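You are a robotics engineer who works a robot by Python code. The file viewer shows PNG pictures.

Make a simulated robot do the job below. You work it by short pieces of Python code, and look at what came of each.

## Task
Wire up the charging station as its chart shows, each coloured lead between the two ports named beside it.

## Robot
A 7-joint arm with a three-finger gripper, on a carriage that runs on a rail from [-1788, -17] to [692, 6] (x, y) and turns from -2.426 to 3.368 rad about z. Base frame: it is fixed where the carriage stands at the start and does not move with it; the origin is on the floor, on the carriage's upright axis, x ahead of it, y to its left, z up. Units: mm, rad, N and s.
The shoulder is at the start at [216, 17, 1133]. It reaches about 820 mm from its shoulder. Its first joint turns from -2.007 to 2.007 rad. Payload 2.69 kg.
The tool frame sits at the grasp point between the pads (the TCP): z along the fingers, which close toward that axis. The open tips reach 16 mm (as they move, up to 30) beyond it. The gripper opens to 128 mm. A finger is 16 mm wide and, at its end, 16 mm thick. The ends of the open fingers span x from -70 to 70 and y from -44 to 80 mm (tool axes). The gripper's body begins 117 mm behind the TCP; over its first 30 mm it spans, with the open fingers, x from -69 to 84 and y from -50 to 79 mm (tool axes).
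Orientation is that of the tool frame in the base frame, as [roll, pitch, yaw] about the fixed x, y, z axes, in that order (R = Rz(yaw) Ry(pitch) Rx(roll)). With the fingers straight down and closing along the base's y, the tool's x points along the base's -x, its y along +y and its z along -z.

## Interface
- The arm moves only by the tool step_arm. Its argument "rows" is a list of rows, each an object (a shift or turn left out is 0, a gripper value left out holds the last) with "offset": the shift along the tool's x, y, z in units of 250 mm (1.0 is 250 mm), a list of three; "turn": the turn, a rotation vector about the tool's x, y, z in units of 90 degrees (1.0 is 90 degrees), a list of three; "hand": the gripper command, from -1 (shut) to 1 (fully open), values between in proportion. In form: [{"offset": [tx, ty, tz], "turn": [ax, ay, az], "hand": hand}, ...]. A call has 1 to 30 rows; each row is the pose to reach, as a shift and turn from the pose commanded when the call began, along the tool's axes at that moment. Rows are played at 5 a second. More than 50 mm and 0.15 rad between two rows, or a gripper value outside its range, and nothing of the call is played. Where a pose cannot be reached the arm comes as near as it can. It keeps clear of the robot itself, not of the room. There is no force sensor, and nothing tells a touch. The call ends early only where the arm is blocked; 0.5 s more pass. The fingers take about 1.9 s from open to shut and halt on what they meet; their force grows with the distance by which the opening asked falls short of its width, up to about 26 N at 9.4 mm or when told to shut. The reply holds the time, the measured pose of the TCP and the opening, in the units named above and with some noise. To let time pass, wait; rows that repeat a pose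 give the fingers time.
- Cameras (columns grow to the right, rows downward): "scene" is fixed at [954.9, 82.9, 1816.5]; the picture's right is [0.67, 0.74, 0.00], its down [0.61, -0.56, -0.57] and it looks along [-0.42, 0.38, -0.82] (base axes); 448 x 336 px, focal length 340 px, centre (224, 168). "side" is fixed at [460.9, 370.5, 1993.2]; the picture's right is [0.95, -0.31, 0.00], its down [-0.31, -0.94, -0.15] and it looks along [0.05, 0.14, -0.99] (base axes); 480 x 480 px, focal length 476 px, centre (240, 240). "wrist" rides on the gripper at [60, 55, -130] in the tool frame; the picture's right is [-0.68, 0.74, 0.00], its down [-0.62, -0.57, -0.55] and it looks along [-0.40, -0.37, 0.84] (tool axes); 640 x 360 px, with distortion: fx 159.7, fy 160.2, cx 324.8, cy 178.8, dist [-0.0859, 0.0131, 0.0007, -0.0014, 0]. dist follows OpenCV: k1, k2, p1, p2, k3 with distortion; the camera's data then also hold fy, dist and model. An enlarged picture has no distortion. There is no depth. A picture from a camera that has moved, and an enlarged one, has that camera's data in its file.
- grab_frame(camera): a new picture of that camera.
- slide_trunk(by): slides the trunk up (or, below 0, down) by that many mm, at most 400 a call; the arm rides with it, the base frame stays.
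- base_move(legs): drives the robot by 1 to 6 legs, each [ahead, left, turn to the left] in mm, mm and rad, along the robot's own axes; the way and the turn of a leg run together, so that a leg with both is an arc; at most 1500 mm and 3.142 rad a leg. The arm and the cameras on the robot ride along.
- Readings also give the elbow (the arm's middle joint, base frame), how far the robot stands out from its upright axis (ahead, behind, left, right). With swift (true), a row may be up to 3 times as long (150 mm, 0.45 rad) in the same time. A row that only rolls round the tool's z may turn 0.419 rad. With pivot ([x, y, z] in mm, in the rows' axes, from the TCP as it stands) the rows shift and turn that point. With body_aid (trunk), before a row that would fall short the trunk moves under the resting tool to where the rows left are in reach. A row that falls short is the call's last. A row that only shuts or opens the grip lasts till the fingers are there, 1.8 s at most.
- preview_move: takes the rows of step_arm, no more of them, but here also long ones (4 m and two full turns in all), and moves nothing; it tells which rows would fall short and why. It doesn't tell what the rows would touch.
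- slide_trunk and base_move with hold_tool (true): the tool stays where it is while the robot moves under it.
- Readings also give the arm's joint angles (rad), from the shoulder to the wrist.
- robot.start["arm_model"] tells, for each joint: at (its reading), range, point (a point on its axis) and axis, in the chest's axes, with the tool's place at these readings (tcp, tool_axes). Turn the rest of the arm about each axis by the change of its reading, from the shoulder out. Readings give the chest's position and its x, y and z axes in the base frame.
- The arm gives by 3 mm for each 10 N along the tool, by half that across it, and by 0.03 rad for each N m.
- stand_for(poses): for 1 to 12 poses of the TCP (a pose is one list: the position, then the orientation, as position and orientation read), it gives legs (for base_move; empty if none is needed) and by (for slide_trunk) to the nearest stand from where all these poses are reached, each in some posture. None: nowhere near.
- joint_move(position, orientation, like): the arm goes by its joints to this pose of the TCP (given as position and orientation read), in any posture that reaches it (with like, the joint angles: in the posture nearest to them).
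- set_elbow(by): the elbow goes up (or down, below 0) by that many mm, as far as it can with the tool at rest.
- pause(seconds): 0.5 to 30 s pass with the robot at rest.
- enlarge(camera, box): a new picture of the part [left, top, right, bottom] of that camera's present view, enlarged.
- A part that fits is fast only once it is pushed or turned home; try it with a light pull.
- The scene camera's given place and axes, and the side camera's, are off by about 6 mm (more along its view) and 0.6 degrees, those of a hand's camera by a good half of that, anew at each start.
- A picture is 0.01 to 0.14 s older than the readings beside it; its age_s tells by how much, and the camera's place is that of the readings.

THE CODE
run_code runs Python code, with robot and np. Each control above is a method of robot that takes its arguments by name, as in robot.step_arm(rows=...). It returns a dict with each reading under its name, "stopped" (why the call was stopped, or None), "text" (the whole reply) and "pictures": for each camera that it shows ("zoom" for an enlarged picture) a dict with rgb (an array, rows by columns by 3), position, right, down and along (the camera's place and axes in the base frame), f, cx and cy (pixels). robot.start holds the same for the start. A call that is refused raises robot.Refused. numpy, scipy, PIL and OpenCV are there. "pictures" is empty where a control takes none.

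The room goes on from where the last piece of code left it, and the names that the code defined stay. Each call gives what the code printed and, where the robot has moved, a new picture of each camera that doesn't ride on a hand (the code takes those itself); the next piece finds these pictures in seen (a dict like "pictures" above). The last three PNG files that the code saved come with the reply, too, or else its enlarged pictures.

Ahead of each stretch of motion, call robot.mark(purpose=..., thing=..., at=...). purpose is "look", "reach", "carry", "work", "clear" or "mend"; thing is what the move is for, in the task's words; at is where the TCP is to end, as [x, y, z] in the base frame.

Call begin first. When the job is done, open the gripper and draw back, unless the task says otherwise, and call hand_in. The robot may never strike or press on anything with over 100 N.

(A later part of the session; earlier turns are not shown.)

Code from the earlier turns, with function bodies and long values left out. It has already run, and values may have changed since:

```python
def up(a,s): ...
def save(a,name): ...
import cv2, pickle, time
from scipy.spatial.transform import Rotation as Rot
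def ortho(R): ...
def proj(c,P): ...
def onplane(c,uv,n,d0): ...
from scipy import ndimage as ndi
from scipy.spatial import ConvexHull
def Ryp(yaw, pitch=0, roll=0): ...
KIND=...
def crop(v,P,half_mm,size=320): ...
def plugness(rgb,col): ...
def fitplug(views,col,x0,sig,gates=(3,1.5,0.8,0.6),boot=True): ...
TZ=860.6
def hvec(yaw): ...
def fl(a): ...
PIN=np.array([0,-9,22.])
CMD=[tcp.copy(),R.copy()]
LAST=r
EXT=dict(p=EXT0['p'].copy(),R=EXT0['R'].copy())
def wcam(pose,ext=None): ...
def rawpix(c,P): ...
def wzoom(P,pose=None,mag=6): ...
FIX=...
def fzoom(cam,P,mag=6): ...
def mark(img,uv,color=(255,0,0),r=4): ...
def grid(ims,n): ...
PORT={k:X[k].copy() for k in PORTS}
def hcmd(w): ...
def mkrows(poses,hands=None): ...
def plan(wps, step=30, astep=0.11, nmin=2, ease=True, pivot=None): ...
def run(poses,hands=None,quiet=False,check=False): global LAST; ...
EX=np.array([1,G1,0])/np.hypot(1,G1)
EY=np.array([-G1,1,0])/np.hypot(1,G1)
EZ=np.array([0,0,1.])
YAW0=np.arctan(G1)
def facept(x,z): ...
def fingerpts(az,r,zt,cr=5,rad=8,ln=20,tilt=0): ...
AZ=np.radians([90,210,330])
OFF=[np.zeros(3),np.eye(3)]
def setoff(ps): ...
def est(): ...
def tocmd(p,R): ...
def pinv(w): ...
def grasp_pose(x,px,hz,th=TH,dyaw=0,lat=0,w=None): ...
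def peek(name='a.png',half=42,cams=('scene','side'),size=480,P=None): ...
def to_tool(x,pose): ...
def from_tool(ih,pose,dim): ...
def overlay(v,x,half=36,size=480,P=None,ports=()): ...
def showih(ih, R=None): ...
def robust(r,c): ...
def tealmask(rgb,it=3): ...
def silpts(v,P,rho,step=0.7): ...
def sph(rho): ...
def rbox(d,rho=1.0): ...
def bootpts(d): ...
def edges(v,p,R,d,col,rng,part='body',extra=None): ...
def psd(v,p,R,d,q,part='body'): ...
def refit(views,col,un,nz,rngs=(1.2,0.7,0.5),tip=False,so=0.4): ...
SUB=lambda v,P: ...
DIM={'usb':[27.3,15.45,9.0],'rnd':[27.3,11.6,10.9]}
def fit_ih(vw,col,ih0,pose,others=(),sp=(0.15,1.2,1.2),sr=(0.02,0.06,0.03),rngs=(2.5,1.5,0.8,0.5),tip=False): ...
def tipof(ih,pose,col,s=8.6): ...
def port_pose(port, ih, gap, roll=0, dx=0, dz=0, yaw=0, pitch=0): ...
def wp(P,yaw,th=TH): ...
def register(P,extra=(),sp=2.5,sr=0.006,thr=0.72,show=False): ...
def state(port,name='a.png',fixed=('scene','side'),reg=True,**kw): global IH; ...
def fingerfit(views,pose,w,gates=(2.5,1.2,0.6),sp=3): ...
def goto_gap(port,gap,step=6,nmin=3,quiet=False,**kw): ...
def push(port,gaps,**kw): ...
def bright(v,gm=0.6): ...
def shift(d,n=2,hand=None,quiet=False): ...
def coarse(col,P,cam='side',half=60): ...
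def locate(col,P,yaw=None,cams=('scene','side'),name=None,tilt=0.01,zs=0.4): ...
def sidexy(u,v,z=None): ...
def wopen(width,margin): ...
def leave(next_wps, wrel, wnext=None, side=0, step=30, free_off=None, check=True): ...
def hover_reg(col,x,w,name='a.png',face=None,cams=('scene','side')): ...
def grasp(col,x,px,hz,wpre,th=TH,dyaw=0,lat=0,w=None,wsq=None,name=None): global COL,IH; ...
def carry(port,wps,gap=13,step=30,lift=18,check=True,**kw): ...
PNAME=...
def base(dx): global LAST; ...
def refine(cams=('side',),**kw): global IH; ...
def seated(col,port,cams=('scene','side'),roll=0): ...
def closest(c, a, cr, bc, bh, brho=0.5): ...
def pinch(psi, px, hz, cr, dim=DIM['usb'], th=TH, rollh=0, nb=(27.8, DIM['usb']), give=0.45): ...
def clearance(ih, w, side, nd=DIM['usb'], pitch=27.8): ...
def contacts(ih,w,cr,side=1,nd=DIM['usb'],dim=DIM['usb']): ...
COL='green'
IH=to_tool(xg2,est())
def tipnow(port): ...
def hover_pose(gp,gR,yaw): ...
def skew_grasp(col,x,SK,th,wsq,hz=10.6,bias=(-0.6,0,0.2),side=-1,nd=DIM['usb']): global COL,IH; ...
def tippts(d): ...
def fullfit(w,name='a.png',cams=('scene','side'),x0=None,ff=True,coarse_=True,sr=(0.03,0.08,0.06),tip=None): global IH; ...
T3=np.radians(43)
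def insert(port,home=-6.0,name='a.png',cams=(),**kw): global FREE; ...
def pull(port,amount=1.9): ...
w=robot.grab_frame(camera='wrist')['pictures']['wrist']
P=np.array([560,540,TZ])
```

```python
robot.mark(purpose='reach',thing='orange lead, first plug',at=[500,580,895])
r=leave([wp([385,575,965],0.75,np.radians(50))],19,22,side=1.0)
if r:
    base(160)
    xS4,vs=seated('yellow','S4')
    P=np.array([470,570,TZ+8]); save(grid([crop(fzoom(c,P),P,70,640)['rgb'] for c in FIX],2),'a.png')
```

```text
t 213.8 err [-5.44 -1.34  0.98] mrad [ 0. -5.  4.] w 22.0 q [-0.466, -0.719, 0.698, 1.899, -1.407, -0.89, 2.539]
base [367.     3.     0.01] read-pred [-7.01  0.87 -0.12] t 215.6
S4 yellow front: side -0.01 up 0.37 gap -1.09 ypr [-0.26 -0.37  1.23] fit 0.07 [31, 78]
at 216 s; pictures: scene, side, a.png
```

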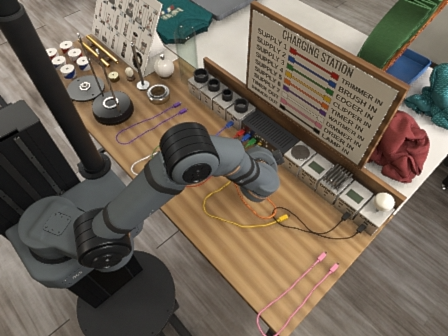

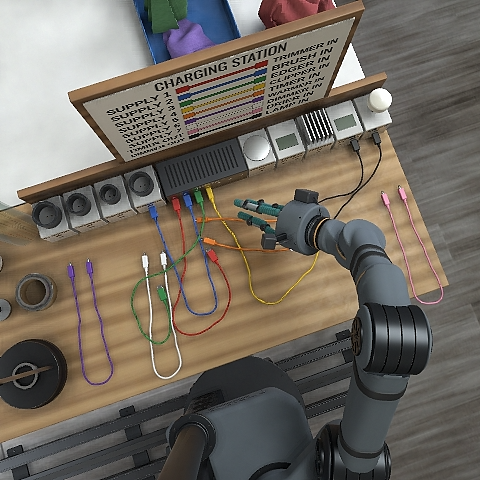

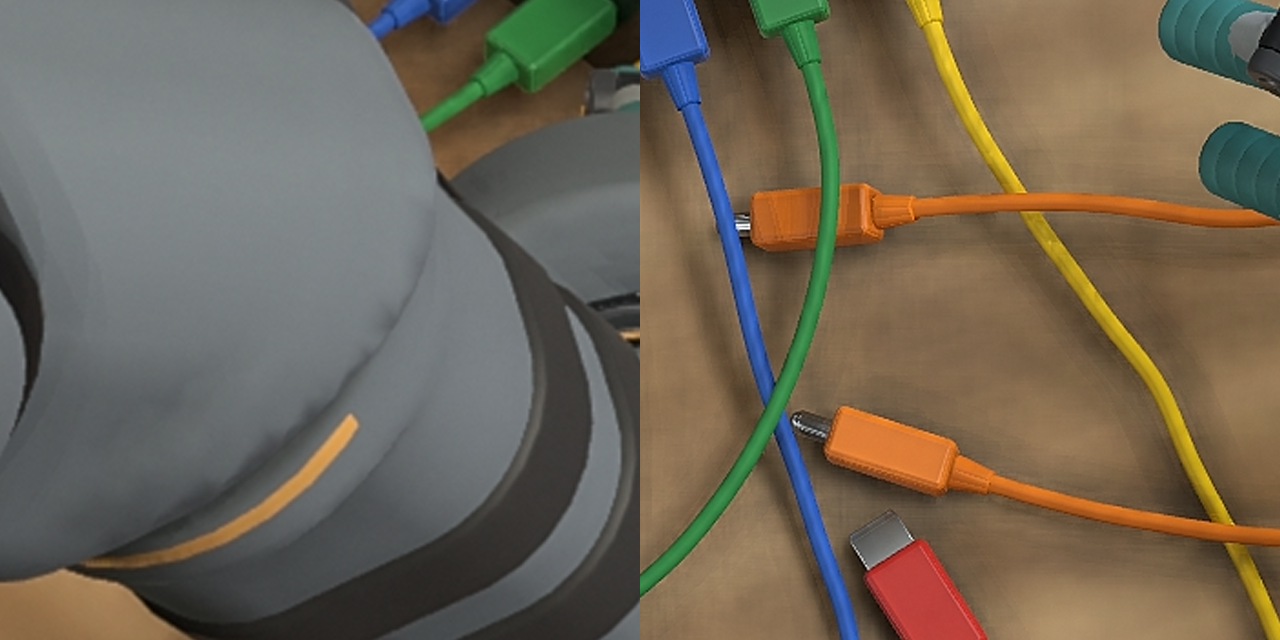

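```python
OFF[0]=np.array([-5.,0,0.5]); register(facept(480,886),sp=4,sr=0.01)
e=est(); P=np.array([452,590,TZ+8]); vw=wzoom(P,e,5); vsd=fzoom('side',P)
o=coarse('orange',P)[0]; print(o)
def fitfree(col,views,x0,sp=(2,2,2),sr=(0.1,0.15,0.08)):
    d=x0[6:]; vs=[SUB(v,x0[:3]) for v in views]
    x0=fitplug(vs,col,x0,list(sp)+list(sr)+[.01]*3,gates=(3,1.5))[0]
    un=lambda z:(x0[:3]+z[:3],Ryp(*(x0[3:6]+z[3:]*0.06)),d)
    z,e,m,E=refit(vs,col,un,6,(1.2,0.8,0.5)); x=np.r_[un(z)[0],x0[3:6]+z[3:]*0.06,d]; print(col,'at',x[:3],'ypr',np.degrees(x[3:6]),'fit %.2f'%e,m); return x
xo=fitfree('orange',[vw,vsd],np.r_[452,595,TZ+8,1.33,-0.2,0,DIM['rnd']])
def cable3d(col,views,pts):
    # height of a cord: along the overhead ray through its pixel, where the second view shows its colour most
    out=[]
    for P in pts:
        d=(P-views[0]['C']); zs=np.arange(TZ+1,TZ+32,0.5); Q=views[0]['C']+d[None]*((zs-views[0]['C'][2])/d[2])[:,None]
        f=plugness(views[1]['rgb'],col); uv=proj(views[1],Q); s=ndi.map_coordinates(f,[uv[:,1]-.5,uv[:,0]-.5],order=1)
        out.append((P[:2].round(),(zs[s>0.6].min()-TZ,zs[s>0.6].max()-TZ) if (s>0.6).any() else None))
    return out
cv=crop(vsd,np.array([470,570,TZ+8]),70,640)
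vw2=wzoom(P+[20,0,0],e,3)
for col,pix in [('green',[(828,180),(828,230),(815,290)]),('yellow',[(955,90),(990,155),(1020,195),(1080,285)]),('orange',[(950,207),(1020,203)])]:
    print(col,cable3d(col,[cv,vw2],[onplane(cv,(u-640,v),[0,0,1],TZ+15) for u,v in pix]))
save(grid([overlay(v,xo,45,560,P=xo[:3]) for v in (vw2,vsd)],2),'a.png')
```

```text
reg 14 of 14 shift [ 1.39 -0.38 -0.75] OFF [-3.61 -0.38 -0.25] [-1. -0.  4.] med 0.06 sd [0.46 1.39 1.33]
(np.float64(17.865560327204523), array([440.28, 603.49]), np.float64(1.5986242970075293))
orange at [455.37 595.24 870.88] ypr [ 73.82 -10.77  12.42] fit 0.17 [8, 13]
green [(array([452., 607.]), (np.float64(18.0), np.float64(25.5))), (array([449., 597.]), (np.float64(19.0), np.float64(24.5))), (array([442., 585.]), (np.float64(15.5), np.float64(22.5)))]
yellow [(array([485., 618.]), (np.float64(11.5), np.float64(31.5))), (array([487., 602.]), (np.float64(5.0), np.float64(28.5))), (array([491., 591.]), (np.float64(2.0), np.float64(28.0))), (array([497., 568.]), (np.float64(1.0), np.float64(20.0)))]
orange [(array([476., 593.]), (np.float64(8.5), np.float64(31.0))), (array([490., 589.]), (np.float64(8.0), np.float64(31.5)))]
at 216 s; pictures: a.png
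```

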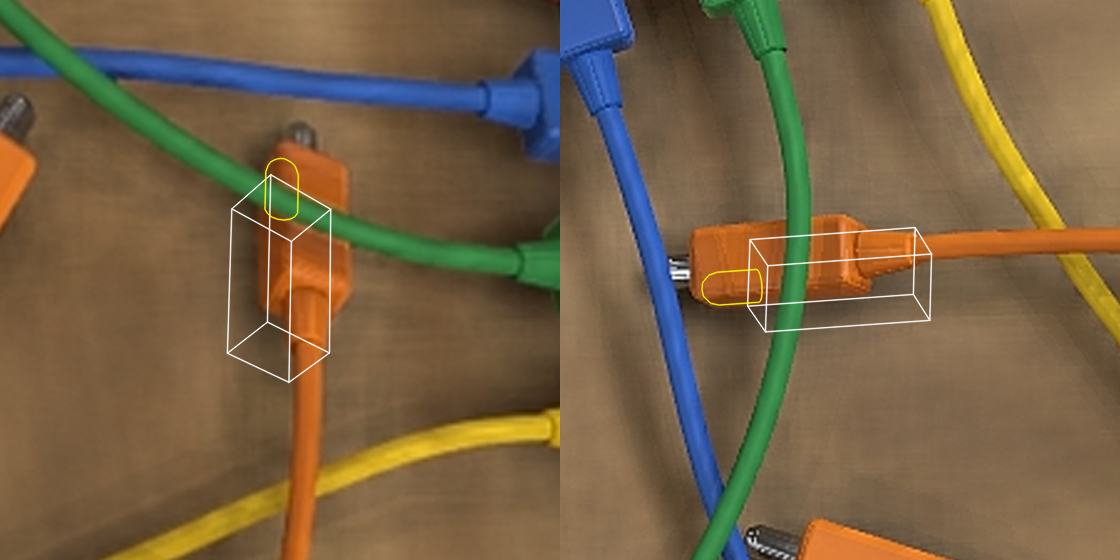

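```python
P0=onplane(cv,(815-640,215),[0,0,1],TZ+10); print(P0)
xo=fitfree('orange',[vw,vsd],np.r_[P0,1.33,-0.2,0,DIM['rnd']])
xo=fitfree('orange',[vw,vsd],xo); print('heights',xo[2]-TZ)
save(grid([overlay(v,xo,35,480,P=xo[:3]) for v in (vw,vsd)],2),'a.png')
```

```text
[446.96 601.78 870.6 ]
orange at [447.17 601.4  869.53] ypr [ 73.84 -16.07   0.98] fit 0.06 [75, 76]
orange at [447.16 601.38 869.58] ypr [ 73.81 -16.12   0.95] fit 0.06 [75, 77]
heights 8.978443517556343
at 216 s; pictures: a.png
```

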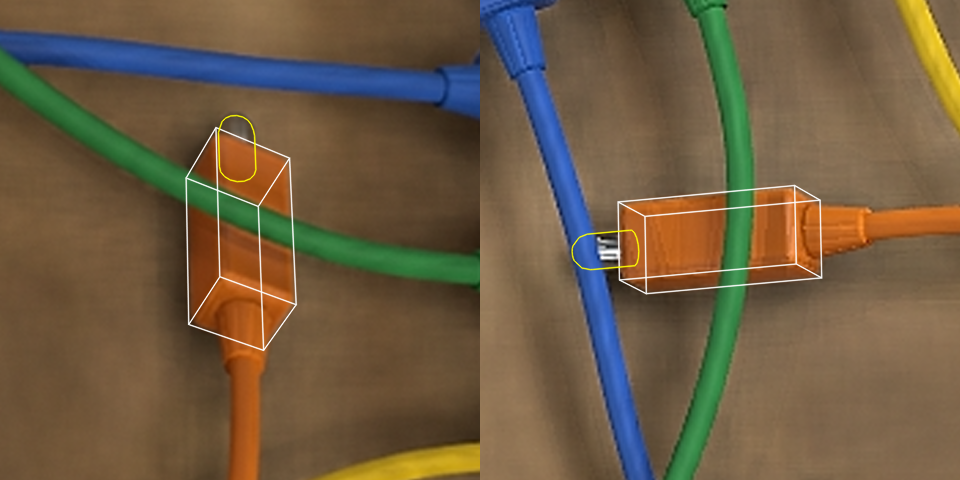

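```python
T4=np.radians(58); gp,gR=grasp_pose(xo,-13.5,13.0,T4); hp=hover_pose(gp,gR,0)
robot.mark(purpose='reach',thing='orange lead, first plug',at=fl(gp))
run(plan([tocmd(hp[0]+[18,-5,25],gR),tocmd(*hp)],step=20),check=True); time.sleep(0.4)
COL='orange'; register(facept(450,886)); e=est()
P=xo[:3]; vw=wzoom(P,e); vsd=fzoom('side',P); print(fingerfit([vsd],e,22,sp=0.5))
xo=fitfree('orange',[vw,vsd],xo)
save(grid([overlay(v,xo,40,480,P=xo[:3]) for v in (vw,vsd)],2),'a.png')
```

```text
preview: every row is in reach
t 217.9 err [-3.16 -0.54  0.76] mrad [ 4. -3.  7.] w 22.0 q [-0.661, -0.522, 1.169, 1.328, -1.599, -1.403, 2.663]
reg 13 of 13 shift [-0.29 -0.5   1.39] OFF [-3.9  -0.88  1.14] [ 1. -4.  6.] med 0.07 sd [0.26 0.79 0.74]
(array([ 0.16, -0.  ,  0.03]), [145])
orange at [447.13 601.16 870.16] ypr [ 73.42 -16.49   0.84] fit 0.06 [46, 52]
at 218 s; pictures: scene, side, a.png
```

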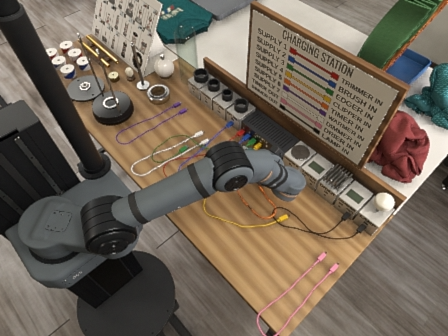

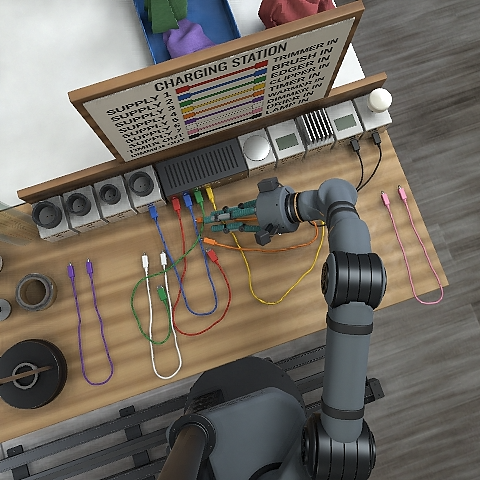

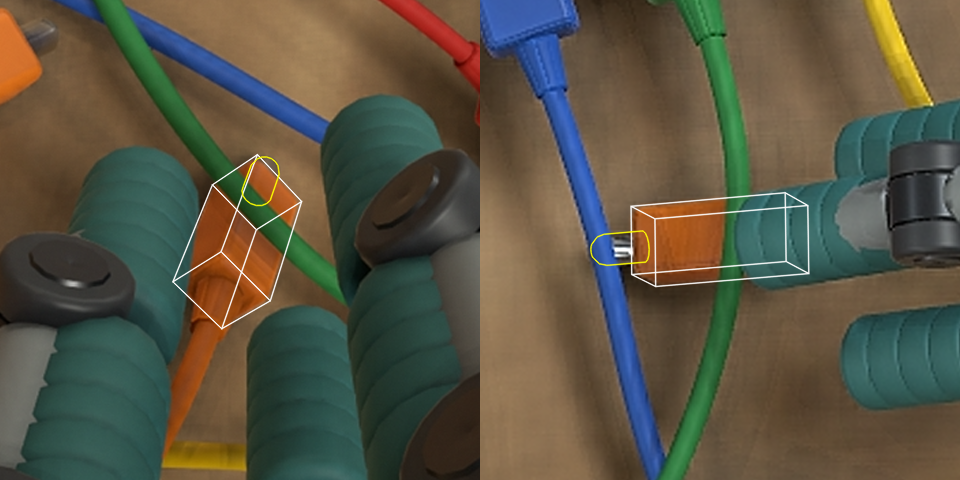

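```python
gp,gR=grasp_pose(xo,-13.8,12.6,T4); OFF[0]=OFF[0]+[0,-0.4,0]
run(plan([tocmd(gp-gR[:,2]*19+EZ*1,gR),tocmd(gp+EZ*1.0,gR)],step=8)); time.sleep(0.4)
register(facept(450,886)); e=est(); vw=wzoom(P,e); vsd=fzoom('side',P)
x0=xo.copy(); x0[4]=-0.15; x0[2]-=2
xo2=fitfree('orange',[vw,vsd],x0); IH=to_tool(xo2,e); print(showih(IH)); contacts(IH,15,0.6,dim=DIM['rnd'])
save(grid([overlay(v,xo2,40,480,P=xo[:3]) for v in (vw,vsd)],2),'a.png')
```

```text
t 219.6 err [-3.79 -0.98  0.33] mrad [ 1. -2.  5.] w 21.5 q [-0.703, -0.501, 1.251, 1.258, -1.581, -1.381, 2.658]
reg 13 of 13 shift [ 0.84 -0.61 -0.37] OFF [-3.05 -1.89  0.77] [ 1. -3.  4.] med 0.05 sd [0.28 0.73 0.6 ]
orange at [446.15 601.42 866.51] ypr [72.58 -1.74  1.11] fit 0.05 [55, 44]
inhand rel PIN [ 0.28 16.73 -5.33] ypr [-0.76  2.19  1.14]
  cr 0.6 R centre [ 13.22 -15.71   7.3 ] dist -0.59 at [  5.8  -10.61   4.34] n [-1. -0.  0.] to neighbour -1.13
  cr 0.6 L centre [-13.63 -16.07   6.78] dist -0.16 at [ -5.8  -12.28   4.55] n [ 1.  0. -0.] to neighbour 25.72
at 220 s; pictures: scene, side, a.png
```

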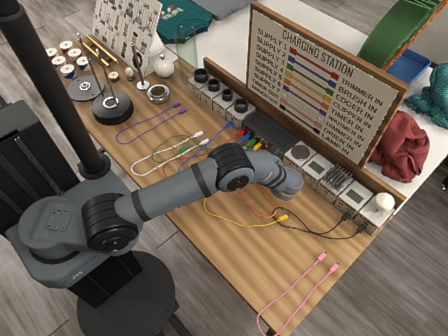

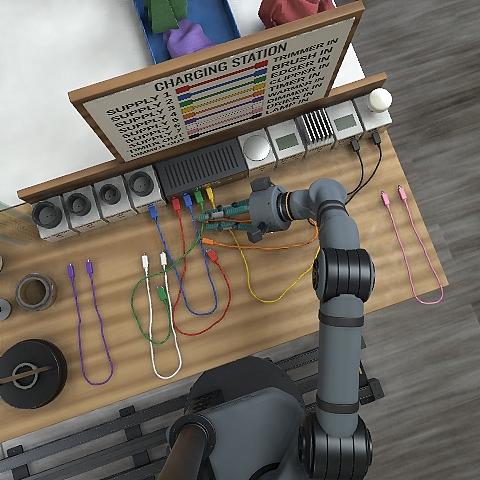

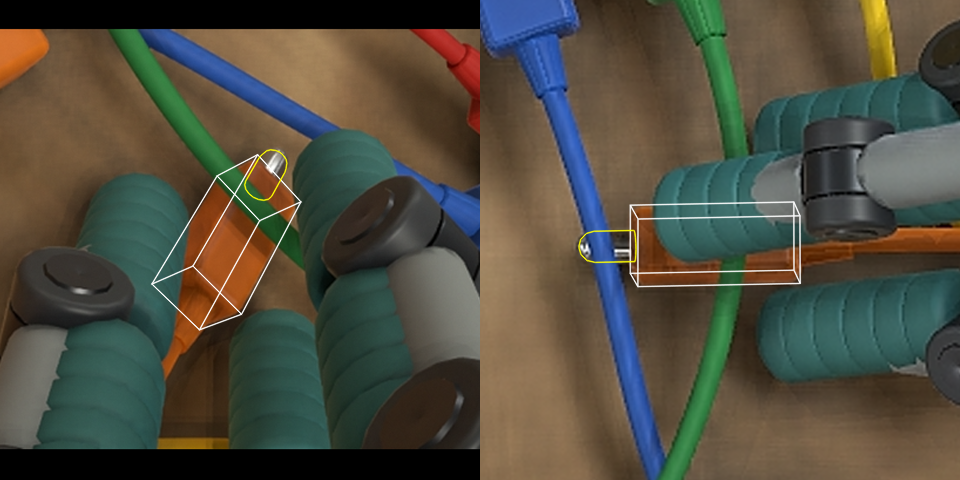

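```python
h=hvec(xo2[3]); gp,gR=grasp_pose(xo2,-13.2,10.9+xo2[2]-TZ-5.8,T4); d=gp-est()[0]; print(d)
p=CMD[0]+d; r=run([(p+EZ*1,CMD[1].copy())]+[(p,CMD[1].copy())]*2,[None]+[hcmd(4)]*2); time.sleep(0.3)
IH=to_tool(xo2,est()); IH=(np.array([0,IH[0][1],IH[0][2]]),IH[1])
IH,er,m=fit_ih(wzoom(xo2[:3],est()),COL,IH,est()); print(showih(IH),er,m)
if 13.5<r['grip_width']<16.5:
    robot.mark(purpose='carry',thing='orange lead, first plug, to TIMER IN',at=fl(port_pose('TIMERIN',IH,0)[0]))
    pin=est()[0]+est()[1]@PIN
    p,R=CMD[0].copy(),CMD[1].copy()
    tp,tR=port_pose('TIMERIN',IH,14)
    ps=plan([(p-h*14+EZ*4,R),(p-h*36+EZ*10,R),wp(pin-h*62+EZ*45,1.0,T4),wp([590,590,945],0.35,T4),wp([665,605,925],0.05,T4),tocmd(tp-EY*12+EZ*12,tR),tocmd(tp-EY*4,tR)],step=20)+[tocmd(tp-EY*1.5,tR),tocmd(tp,tR)]
    print(len(ps)); t=robot.preview_move(rows=mkrows(ps))['text']; print(t)
    if 'every row' in t: run(ps); time.sleep(0.5); state('TIMERIN')
```

```text
[-2.51  0.65 -2.23]
t 225.1 err [-1.67  0.47 -0.05] mrad [ 2. -2.  3.] w 14.4 q [-0.707, -0.503, 1.257, 1.258, -1.576, -1.377, 2.653]
inhand rel PIN [ 0.04 12.47 -3.3 ] ypr [-1.3   1.76  1.39] 0.04268480569694212 [37]
20
every row is in reach
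t 229.9 err [-4.66  1.71  1.73] mrad [ 1. -2.  3.] w 14.4 q [-0.367, -0.864, 1.018, 1.974, -0.103, -1.066, 1.895]
reg 12 of 12 shift [-2.49  0.99  0.87] OFF [-5.55 -0.9   1.64] [ 0. -3.  3.] med 0.07 sd [0.23 0.25 0.33]
inhand rel PIN [ 0.01 12.94 -3.67] ypr [-1.06  1.52  1.77] fit 0.05 [47]
tip-port: side -2.53 up 0.35; body gap 12.48; ypr [ 0.17 -0.31  0.37]
at 231 s; pictures: scene, side, a.png
```

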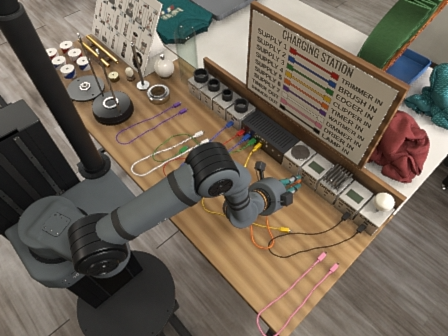

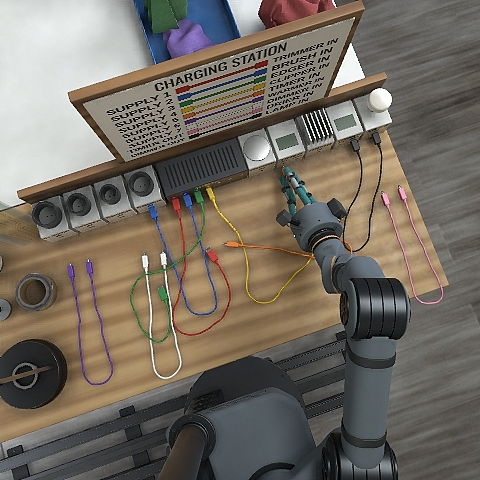

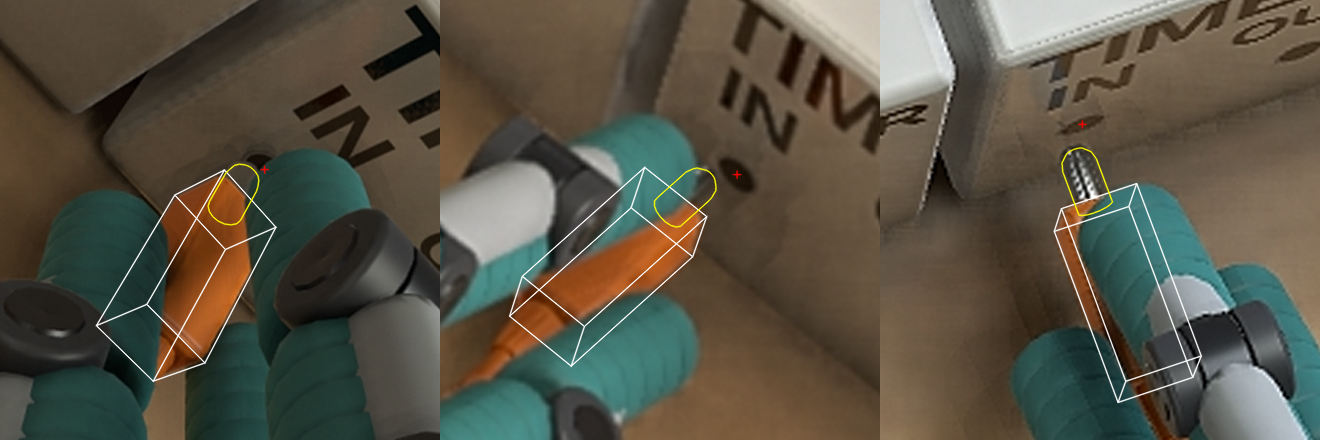

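```python
gp_=insert('TIMERIN',dx=0.3,dz=0.1,name='a.png')
if gp_ is not False and gp_<0.8: pull('TIMERIN')
P=np.array([600,500,TZ]); save(grid([up(fzoom('side',P,2.6)['rgb'],1.4),up(fzoom('scene',P,2.6)['rgb'],1.8)],2),'b.png')
```

```text
t 232.4 err [-3.5  -2.76 -0.07] mrad [-5.  0.  7.] w 14.4 q [-0.379, -0.848, 1.026, 1.943, -0.12, -1.04, 1.895]
reg 11 of 11 shift [ 0.45 -2.83 -0.57] OFF [-5.09 -3.73  1.07] [-2. -2.  5.] med 0.09 sd [0.24 0.29 0.33]
inhand rel PIN [-0.05 13.41 -4.73] ypr [-0.63  2.51  2.02] fit 0.06 [46]
tip-port: side 0.43 up -1.22; body gap 5.22; ypr [0.54 0.82 0.35]
t 234.4 err [-2.09 -4.56  0.23] mrad [-10.  -0.   7.] w 14.4 q [-0.393, -0.838, 1.03, 1.916, -0.136, -1.007, 1.897]
reg 9 of 9 shift [ 0.35 -0.05  0.49] OFF [-4.71 -6.49  1.57] [-5. -0.  6.] med 0.09 sd [0.22 0.31 0.33]
inhand rel PIN [-0.1  13.94 -5.77] ypr [-0.69  2.13  2.34] fit 0.04 [46]
tip-port: side 0.69 up -2.02; body gap -1.58; ypr [0.54 0.31 0.75]
t 237.3 err [-2.38  2.74 -0.17] mrad [ 2. -4.  3.] w 14.4 q [-0.386, -0.848, 1.033, 1.927, -0.113, -1.038, 1.894]
reg 9 of 9 shift [ 0.2  -0.07  0.2 ] OFF [-4.6   0.94  1.77] [-3. -1.  6.] med 0.09 sd [0.22 0.31 0.32]
hand came back 0.07 mm under the pull
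at 238 s; pictures: scene, side, a.png, b.png
```

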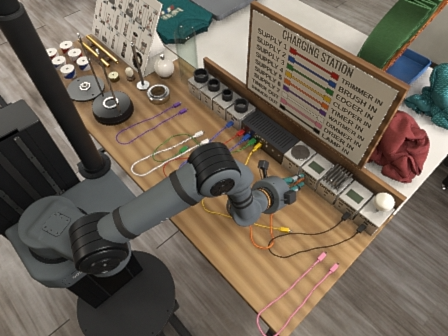

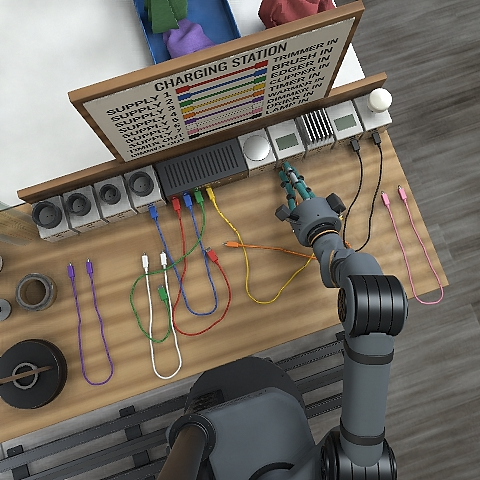

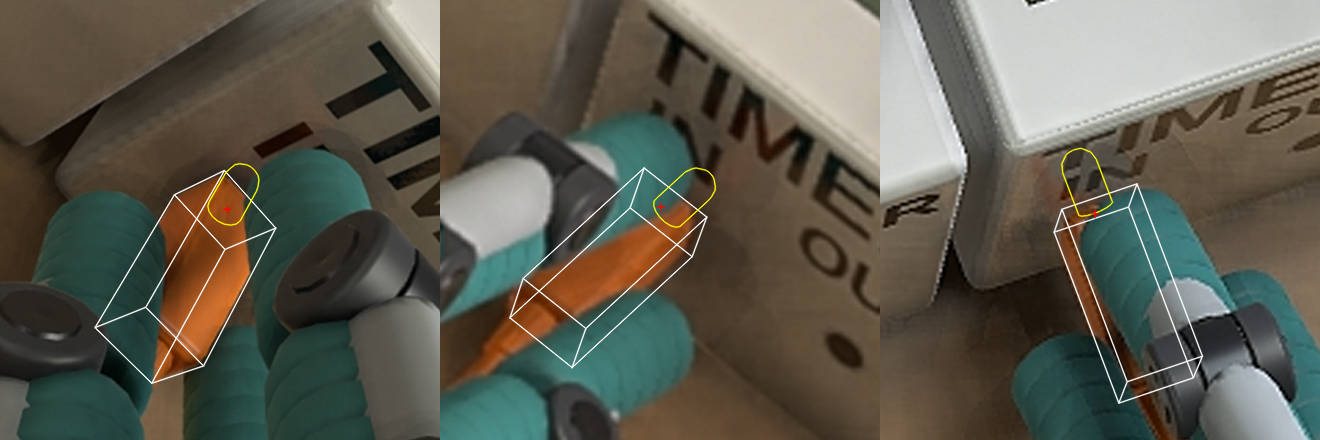

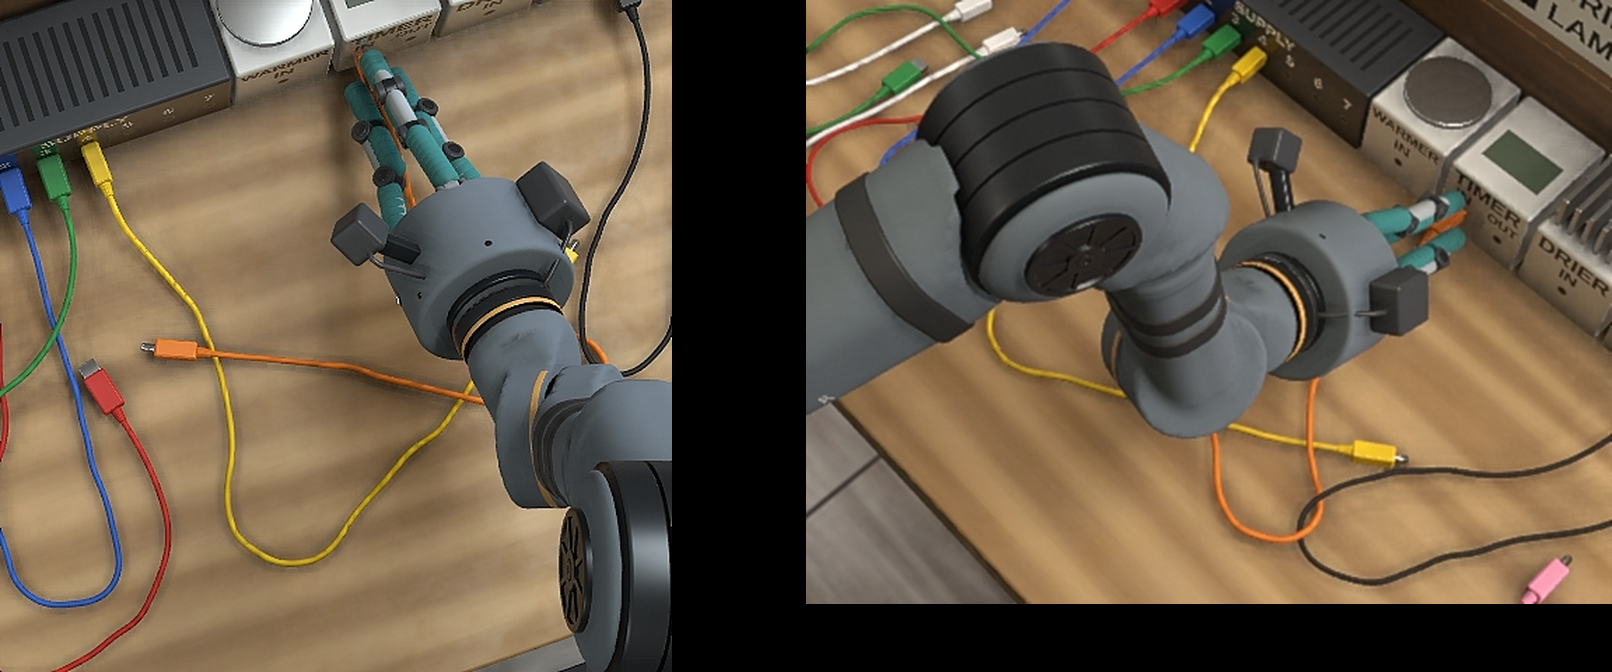

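```python
xo=locate('orange',sidexy(232,244),cams=('side',),zs=0.05,name=None); xo[4:6]=0
T5=np.radians(54); gp,gR=grasp_pose(xo,-13,10.8,T5); hp=hover_pose(gp,gR,0)
OFF[0]=np.array([-3.9,-0.9,1.1]); OFF[1]=Rot.from_rotvec([0.001,-0.003,0.006]).as_matrix()
robot.mark(purpose='reach',thing='orange lead, second plug',at=fl(gp))
r=leave([wp([590,555,945],0.6,T5),wp([530,512,915],1.1,T5),tocmd(*hp)],20,22)
def hover2(col,x,face,name='a.png',cams=('side',)):
    time.sleep(0.4); register(face,sp=3); e=est(); P=x[:3]; fv=[fzoom(c,P) for c in cams]
    y,m=fingerfit(fv,e,LAST['grip_width'],sp=0.7); e=[e[0]+y,e[1]]; setoff(e); print('fingers',y,m)
    vw=wzoom(P,e); x2=fitfree(col,[vw]+fv,x,sp=(2,2,1),sr=(0.05,0.05,0.01))
    if name: save(grid([overlay(v,x2,40,400,P=x2[:3]) for v in [vw]+fv],1+len(fv)),name)
    return x2
if r: xo2=hover2('orange',xo,facept(470,886)); seated('orange','TIMERIN',cams=('side',));
```

```text
orange at [496.58 523.43 866.05] ypr [66.19 -0.05  0.04] fit 0.06 [77]
t 244.4 err [-3.77  1.27  0.46] mrad [ 4. -3.  2.] w 22.0 q [-0.428, -0.67, 0.984, 1.77, -1.552, -1.19, 2.354]
reg 19 of 19 shift [0.28 1.6  0.45] OFF [-3.62  0.7   1.55] [ 1. -2.  5.] med 0.09 sd [0.25 0.77 0.91]
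fingers [ 0.4  -0.64 -0.04] [162]
orange at [496.17 523.82 864.29] ypr [67.11  1.93  1.83] fit 0.08 [67, 57]
TIMERIN orange front: side 0.10 up -0.13 gap 0.15 ypr [ 0.1  -0.63  1.05] fit 0.05 [93]
at 244 s; pictures: scene, side, a.png
```

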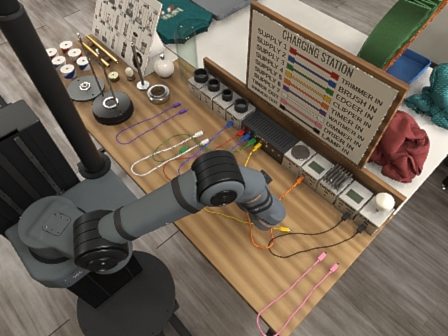

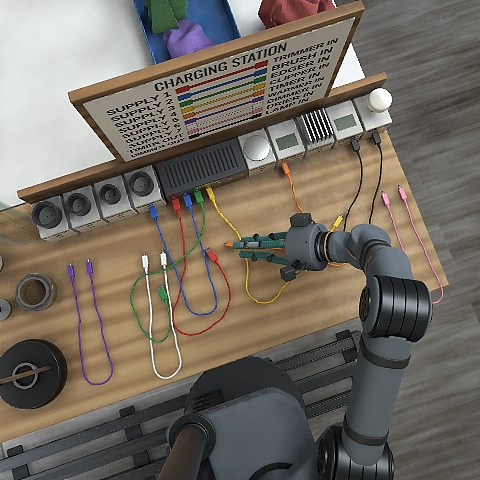

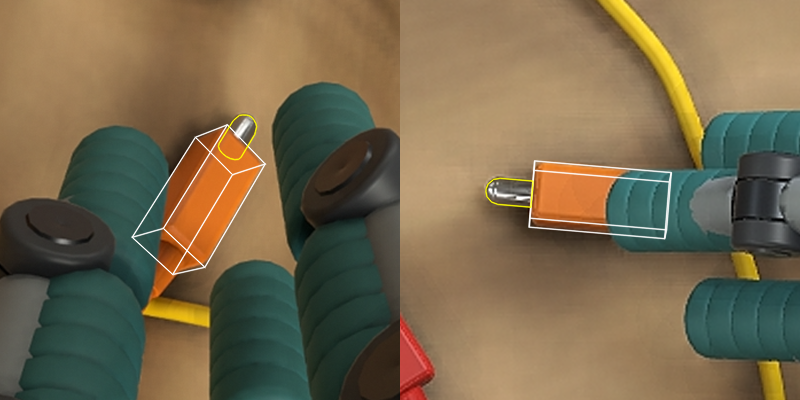

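```python
def grasp2(col,x,px,th,hz=10.7,bias=(0,0,0),wsq=4,name=None):
    global IH,COL
    COL=col; OFF[0]=OFF[0]+bias; d=DIM[KIND[col]]; x=x.copy(); dz=0.7*(x[2]-TZ-d[2]/2); x[4:6]=0
    gp,gR=grasp_pose(x,px,hz+dz,th,w=d[1]-1); h=hvec(x[3])
    ps=plan([tocmd(gp+EZ*12-h*3,gR),tocmd(gp+EZ*1.3,gR)],step=9); hs=[None]*len(ps)
    r=run(ps+[tocmd(gp,gR)]*2,hs+[hcmd(wsq)]*2); time.sleep(0.3)
    e=est(); IH=to_tool(x,e); IH=(np.array([0,IH[0][1],IH[0][2]]),IH[1]); vw=wzoom(e[0]+e[1]@IH[0],e)
    IH,er,m=fit_ih(vw,col,IH,e,sp=(0.05,1.2,1.2),sr=(0.01,0.06,0.03)); print(showih(IH),'fit %.2f'%er,m)
    if name: save(overlay(vw,from_tool(IH,e,d),30,400),name)
    return r
def state(port,name='a.png',fixed=('scene','side'),reg=True,sr=(0.01,0.06,0.03)):
    # straight pinch: the plug stays midway between the two fingers
    global IH
    if reg: register(PORT[port])
    e=est(); P=e[0]+e[1]@IH[0]; vw=wzoom(P+e[1]@IH[1][:,0]*8,e)
    IH=(np.array([0,IH[0][1],IH[0][2]]),IH[1])
    IH,er,m=fit_ih(vw,COL,IH,e,sp=(0.03,0.8,0.5),sr=sr); xx=from_tool(IH,e,DIM[KIND[COL]]); d=tipof(IH,e,COL)-PORT[port]
    print(showih(IH),'fit %.2f'%er,m); print('tip-port: side %.2f up %.2f; body gap %.2f; ypr'%(d@EX,d[2],8.6-d@EY),np.degrees(xx[3:6]-[YAW0,0,0]))
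    if name:
        save(grid([overlay(v,xx,30,400,ports=[port],P=tipof(IH,e,COL,-2)) for v in [vw]+[fzoom(c,P) for c in fixed]],1+len(fixed)),name)
    return d
r=grasp2('orange',xo2,-13,T5)
if 13.5<r['grip_width']<16:
    OFF[0]=np.array([-3.,-2.,1.0])
    robot.mark(purpose='carry',thing='orange lead, second plug, to SUPPLY 5',at=fl(port_pose('S5',IH,0)[0]))
    if carry('S5',[wp([512,545,915],0.75,T5),wp([514,590,918],0.15,T5)],gap=15,step=20): state('S5'); contacts(IH,LAST['grip_width'],0.6,side=-1,nd=DIM['rnd'],dim=DIM['rnd']); print(clearance(IH,LAST['grip_width'],-1,DIM['rnd']))
```

```text
t 246.0 err [-2.71  1.96  2.39] mrad [ 8. -0. -2.] w 15.1 q [-0.466, -0.658, 1.073, 1.696, -1.529, -1.18, 2.33]
inhand rel PIN [-0.01 15.11 -5.78] ypr [-1.73  6.51  0.3 ] fit 0.07 [47]
t 250.1 err [-2.98  1.71 -0.62] mrad [ 2. -4.  1.] w 14.4 q [-0.538, -1.157, 0.911, 2.154, 0.38, -1.044, 1.836]
reg 11 of 11 shift [1.16 2.5  1.37] OFF [-1.84  0.5   2.37] [ 4. -0. -1.] med 0.12 sd [0.27 0.32 0.41]
numpy/_core/fromnumeric.py:3860: RuntimeWarning: Mean of empty slice.
  return _methods._mean(a, axis=axis, dtype=dtype,
numpy/_core/_methods.py:144: RuntimeWarning: invalid value encountered in scalar divide
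  ret = ret.dtype.type(ret / rcount)
inhand rel PIN [ 0.   15.11 -5.78] ypr [-1.73  6.51  0.3 ] fit nan [0]
tip-port: side 1.66 up 1.77; body gap 9.69; ypr [-0.32  0.18  0.1 ]
  cr 0.6 R centre [ 13.66 -13.3    8.57] dist -0.30 at [ 5.8  -7.34  4.53] n [-1.  0.  0.] to neighbour 27.49
  cr 0.6 L centre [-12.92 -14.1    8.58] dist -0.73 at [-5.8  -8.43  4.57] n [ 1.    0.   -0.02] to neighbour 0.92
(np.float64(1.03), np.float64(4.21))
at 252 s; pictures: scene, side, a.png
```

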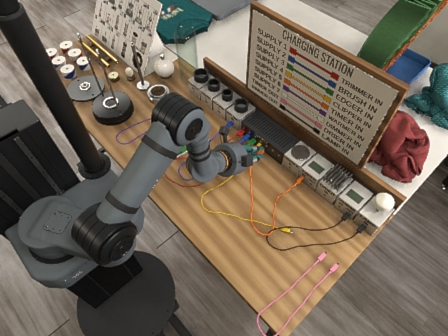

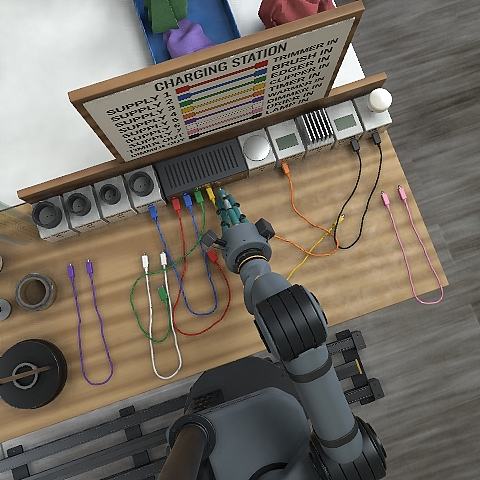

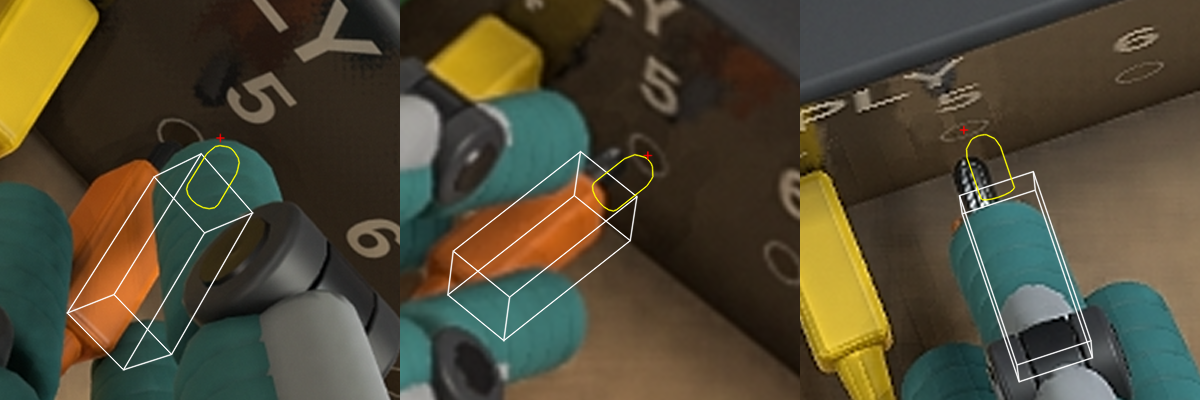

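```python
e=est(); P=e[0]+e[1]@[0,0,22]
c=wcam(e); u,v=rawpix(c,P); pz=robot.enlarge(camera='wrist',box=fl([u-53,v-30,u+53,v+30]))['pictures']['zoom']; print({a:b for a,b in pz.items() if a!='rgb'}); print(c)
fv=[fzoom(c,P) for c in FIX]; vw=wzoom(P,e)
print('fixed',fingerfit(fv,e,14.4,gates=(5,3,1.2,.6))); print('wrist',fingerfit([vw],e,14.4,sp=.5))
ims=[]
for v in [vw]+fv:
    v=crop(v,P,40,440); im=v['rgb'].copy()
    for az in AZ:
        uv=proj(v,e[0]+fingerpts(az,15.15,30,2.9,7.67,tilt=-.02)@e[1].T); h_=uv[ConvexHull(uv).vertices]; cv2.polylines(im,[((h_-.5)*16).astype(np.int32)],True,(255,255,0),1,cv2.LINE_AA,4)
    for k in ('S5','S6'): mark(im,proj(v,PORT[k]))
    ims.append(im)
save(grid(ims,3),'a.png')
```

```text
{'position': array([ 454.4,  536.4, 1031. ]), 'right': array([0.66, 0.44, 0.61]), 'down': array([ 0.65, -0.75, -0.15]), 'along': array([ 0.39,  0.5 , -0.78]), 'f': 937.4, 'cx': 255.9, 'cy': 266.3, 'age_s': 0.03}
{'C': array([ 452.39,  530.69, 1031.4 ]), 'R': array([[ 0.69,  0.47,  0.61],
       [ 0.68, -0.79, -0.18],
       [ 0.41,  0.52, -0.78]])}
fixed (array([-2.42, -4.26, -0.55]), [62, 120])
wrist (array([-0.23, -0.6 , -0.65]), [62])
at 254 s; pictures: a.png
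```

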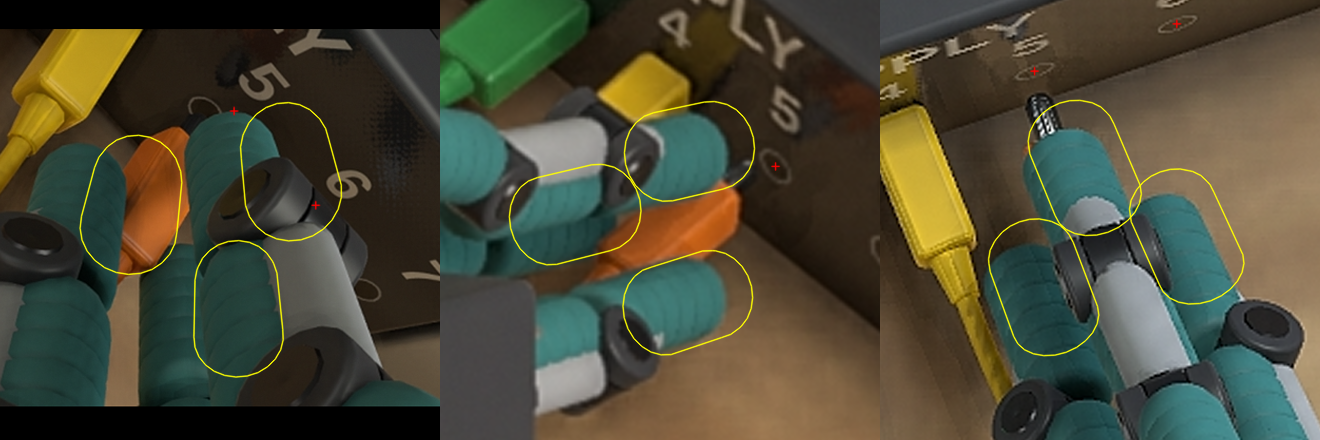

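```python
for nm,M in [('CMD',CMD[1]),('OFF',OFF[1]),('IH',IH[1]),('EXT',EXT['R'])]: print(nm,'%.4f'%np.abs(M@M.T-np.eye(3)).max())
CMD[1]=ortho(CMD[1]); OFF[1]=ortho(OFF[1]); IH=(IH[0],ortho(IH[1]))
def setoff(ps): OFF[0]=ps[0]-CMD[0]; OFF[1]=ortho(ps[1]@CMD[1].T)
def est(): return [CMD[0]+OFF[0],ortho(OFF[1]@CMD[1])]
def tocmd(p,R): return (p-OFF[0],ortho(OFF[1].T@R))
def to_tool(x,pose): return pose[1].T@(x[:3]-pose[0]), ortho(pose[1].T@Ryp(*x[3:6]))
_run=run
def run(poses,hands=None,quiet=False,check=False):
    CMD[1]=ortho(CMD[1]); r=_run([(p,ortho(R)) for p,R in poses],hands,quiet,check); return r
OFF[0]=OFF[0]+[-2.4,-4.2,-0.5]
register(PORT['S5'],sr=0.012); register(PORT['S5'])
IH=(np.array([0,IH[0][1]+0.5,IH[0][2]-2]),IH[1])
xx=fullfit(14.4,ff=False); print('fixed',fingerfit([fzoom(c,xx[:3]) for c in FIX],est(),14.4)); tipnow('S5'); contacts(IH,14.4,0.6,side=-1,nd=DIM['rnd'],dim=DIM['rnd']); print(clearance(IH,14.4,-1,DIM['rnd']))
```

```text
CMD 0.0346
OFF 0.0814
IH 0.0196
EXT 0.0000
reg 11 of 11 shift [-0.01  2.59 -1.43] OFF [-4.25 -1.1   0.44] [ 3. -4. -0.] med 0.03 sd [0.33 0.34 0.57]
reg 11 of 11 shift [-0.    0.08 -0.04] OFF [-4.25 -1.02  0.4 ] [ 3. -4.  0.] med 0.05 sd [0.26 0.31 0.4 ]
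inhand rel PIN [ 0.17 14.03 -2.11] ypr [-0.86  7.59  0.72] fit 0.09 [44, 2, 27, 2, 0, 8] world [510.89 639.15 889.22] [1.29 1.22 0.37]
fixed (array([-0.29, -0.54,  0.  ]), [63, 139])
tip: side -1.18 up 3.65 gap 14.85
  cr 0.6 R centre [ 13.13 -12.62   5.22] dist -0.68 at [  5.8  -10.34   3.58] n [-1. -0.  0.] to neighbour 27.09
  cr 0.6 L centre [-13.19 -13.01   4.94] dist -0.61 at [ -5.8  -12.59   4.56] n [ 1.    0.   -0.01] to neighbour 0.77
(np.float64(0.78), np.float64(3.27))
at 259 s; pictures: a.png
```

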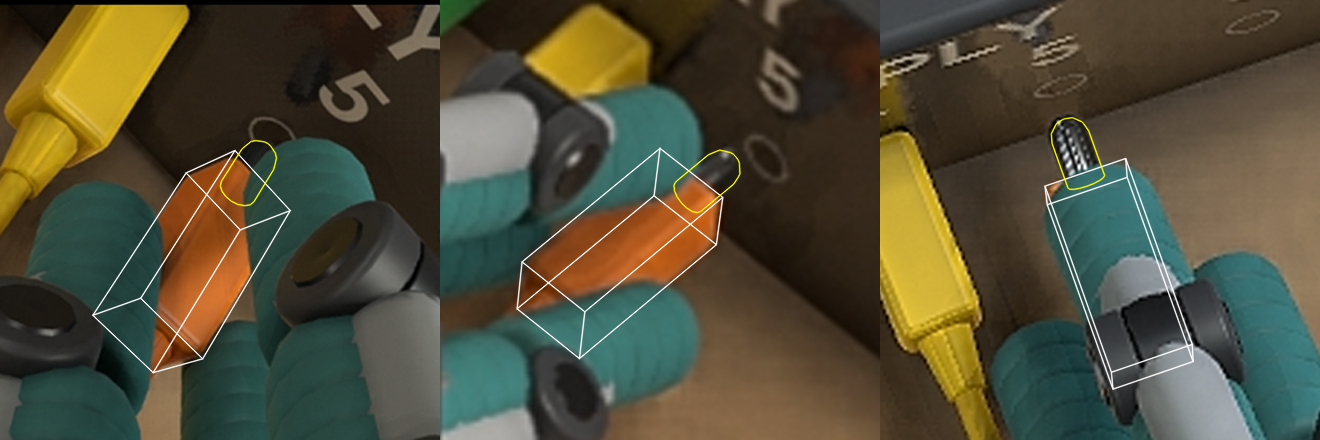

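```python
gp_=insert('S5',dx=0.3,dz=-0.3,yaw=np.radians(0.5),name='a.png')
if gp_ is not False and gp_<0.8: pull('S5')
```

```text
t 260.4 err [-2.95 -1.06 -0.71] mrad [-6. -5.  1.] w 14.4 q [-0.571, -1.108, 0.908, 2.107, 0.344, -0.948, 1.796]
reg 10 of 10 shift [ 0.31 -2.36 -0.42] OFF [-3.94 -3.38 -0.02] [ 2. -4.  2.] med 0.07 sd [0.24 0.36 0.41]
inhand rel PIN [ 0.   13.82 -1.63] ypr [-0.92  8.46  1.17] fit 0.06 [44]
tip-port: side 0.37 up 0.06; body gap 5.54; ypr [0.53 0.81 0.45]
t 262.4 err [-3.15 -4.86  0.39] mrad [-12.  -5.  -1.] w 14.4 q [-0.585, -1.091, 0.908, 2.086, 0.337, -0.915, 1.782]
reg 8 of 8 shift [-0.05 -0.64  0.14] OFF [-3.96 -6.72  0.12] [ 1. -4.  2.] med 0.03 sd [0.23 0.44 0.48]
inhand rel PIN [ 0.   13.83 -1.48] ypr [-1.24  8.23  1.64] fit 0.08 [44]
tip-port: side 0.43 up 0.21; body gap -0.12; ypr [0.21 0.52 0.89]
t 264.9 err [-3.24  2.54  0.09] mrad [-3. -4.  3.] w 14.4 q [-0.574, -1.103, 0.909, 2.094, 0.344, -0.941, 1.791]
reg 8 of 8 shift [ 0.   -0.37  0.2 ] OFF [-4.05  0.52  0.32] [ 1. -4.  2.] med 0.02 sd [0.23 0.44 0.48]
hand came back 0.37 mm under the pull
at 266 s; pictures: scene, side, a.png
```

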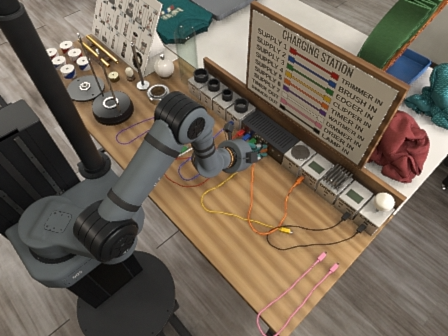

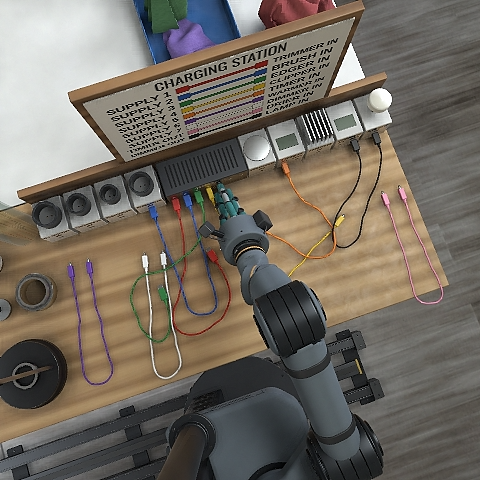

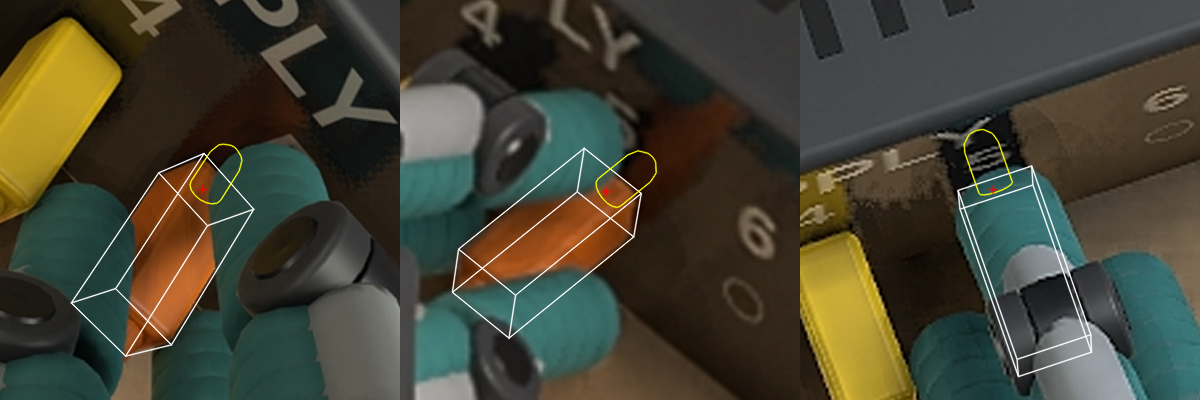

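```python
T6=np.radians(48)
robot.mark(purpose='mend',thing='yellow lead, to draw its free end from under the orange lead',at=[625,425,890])
OFF[0]=np.array([-4.,-0.5,0.5])
r=leave([wp([640,560,950],-0.25,T6),wp([800,450,950],-0.6,T6)],17.6,20,side=0.8)
if r:
    base(-230)
    P=np.array([640,450,TZ]); v=fzoom('side',P,2.6); save(up(v['rgb'],2),'a.png'); VY=v
    save(up(fzoom('scene',P+[60,30,0],4)['rgb'],2),'b.png'); seated('orange','S5',cams=('side',));
```

```text
t 269.6 err [-2.97  2.72  0.99] mrad [-4. -2.  5.] w 19.8 q [-0.152, -1.03, 0.541, 2.375, 0.463, -0.714, 1.67]
base [139.    -2.8    0.01] read-pred [-5.51  5.8   1.59] t 271.2
S5 orange front: side 0.11 up -0.08 gap -0.00 ypr [ 0.49 -0.43  2.4 ] fit 0.05 [80]
at 271 s; pictures: scene, side, a.png, b.png
```

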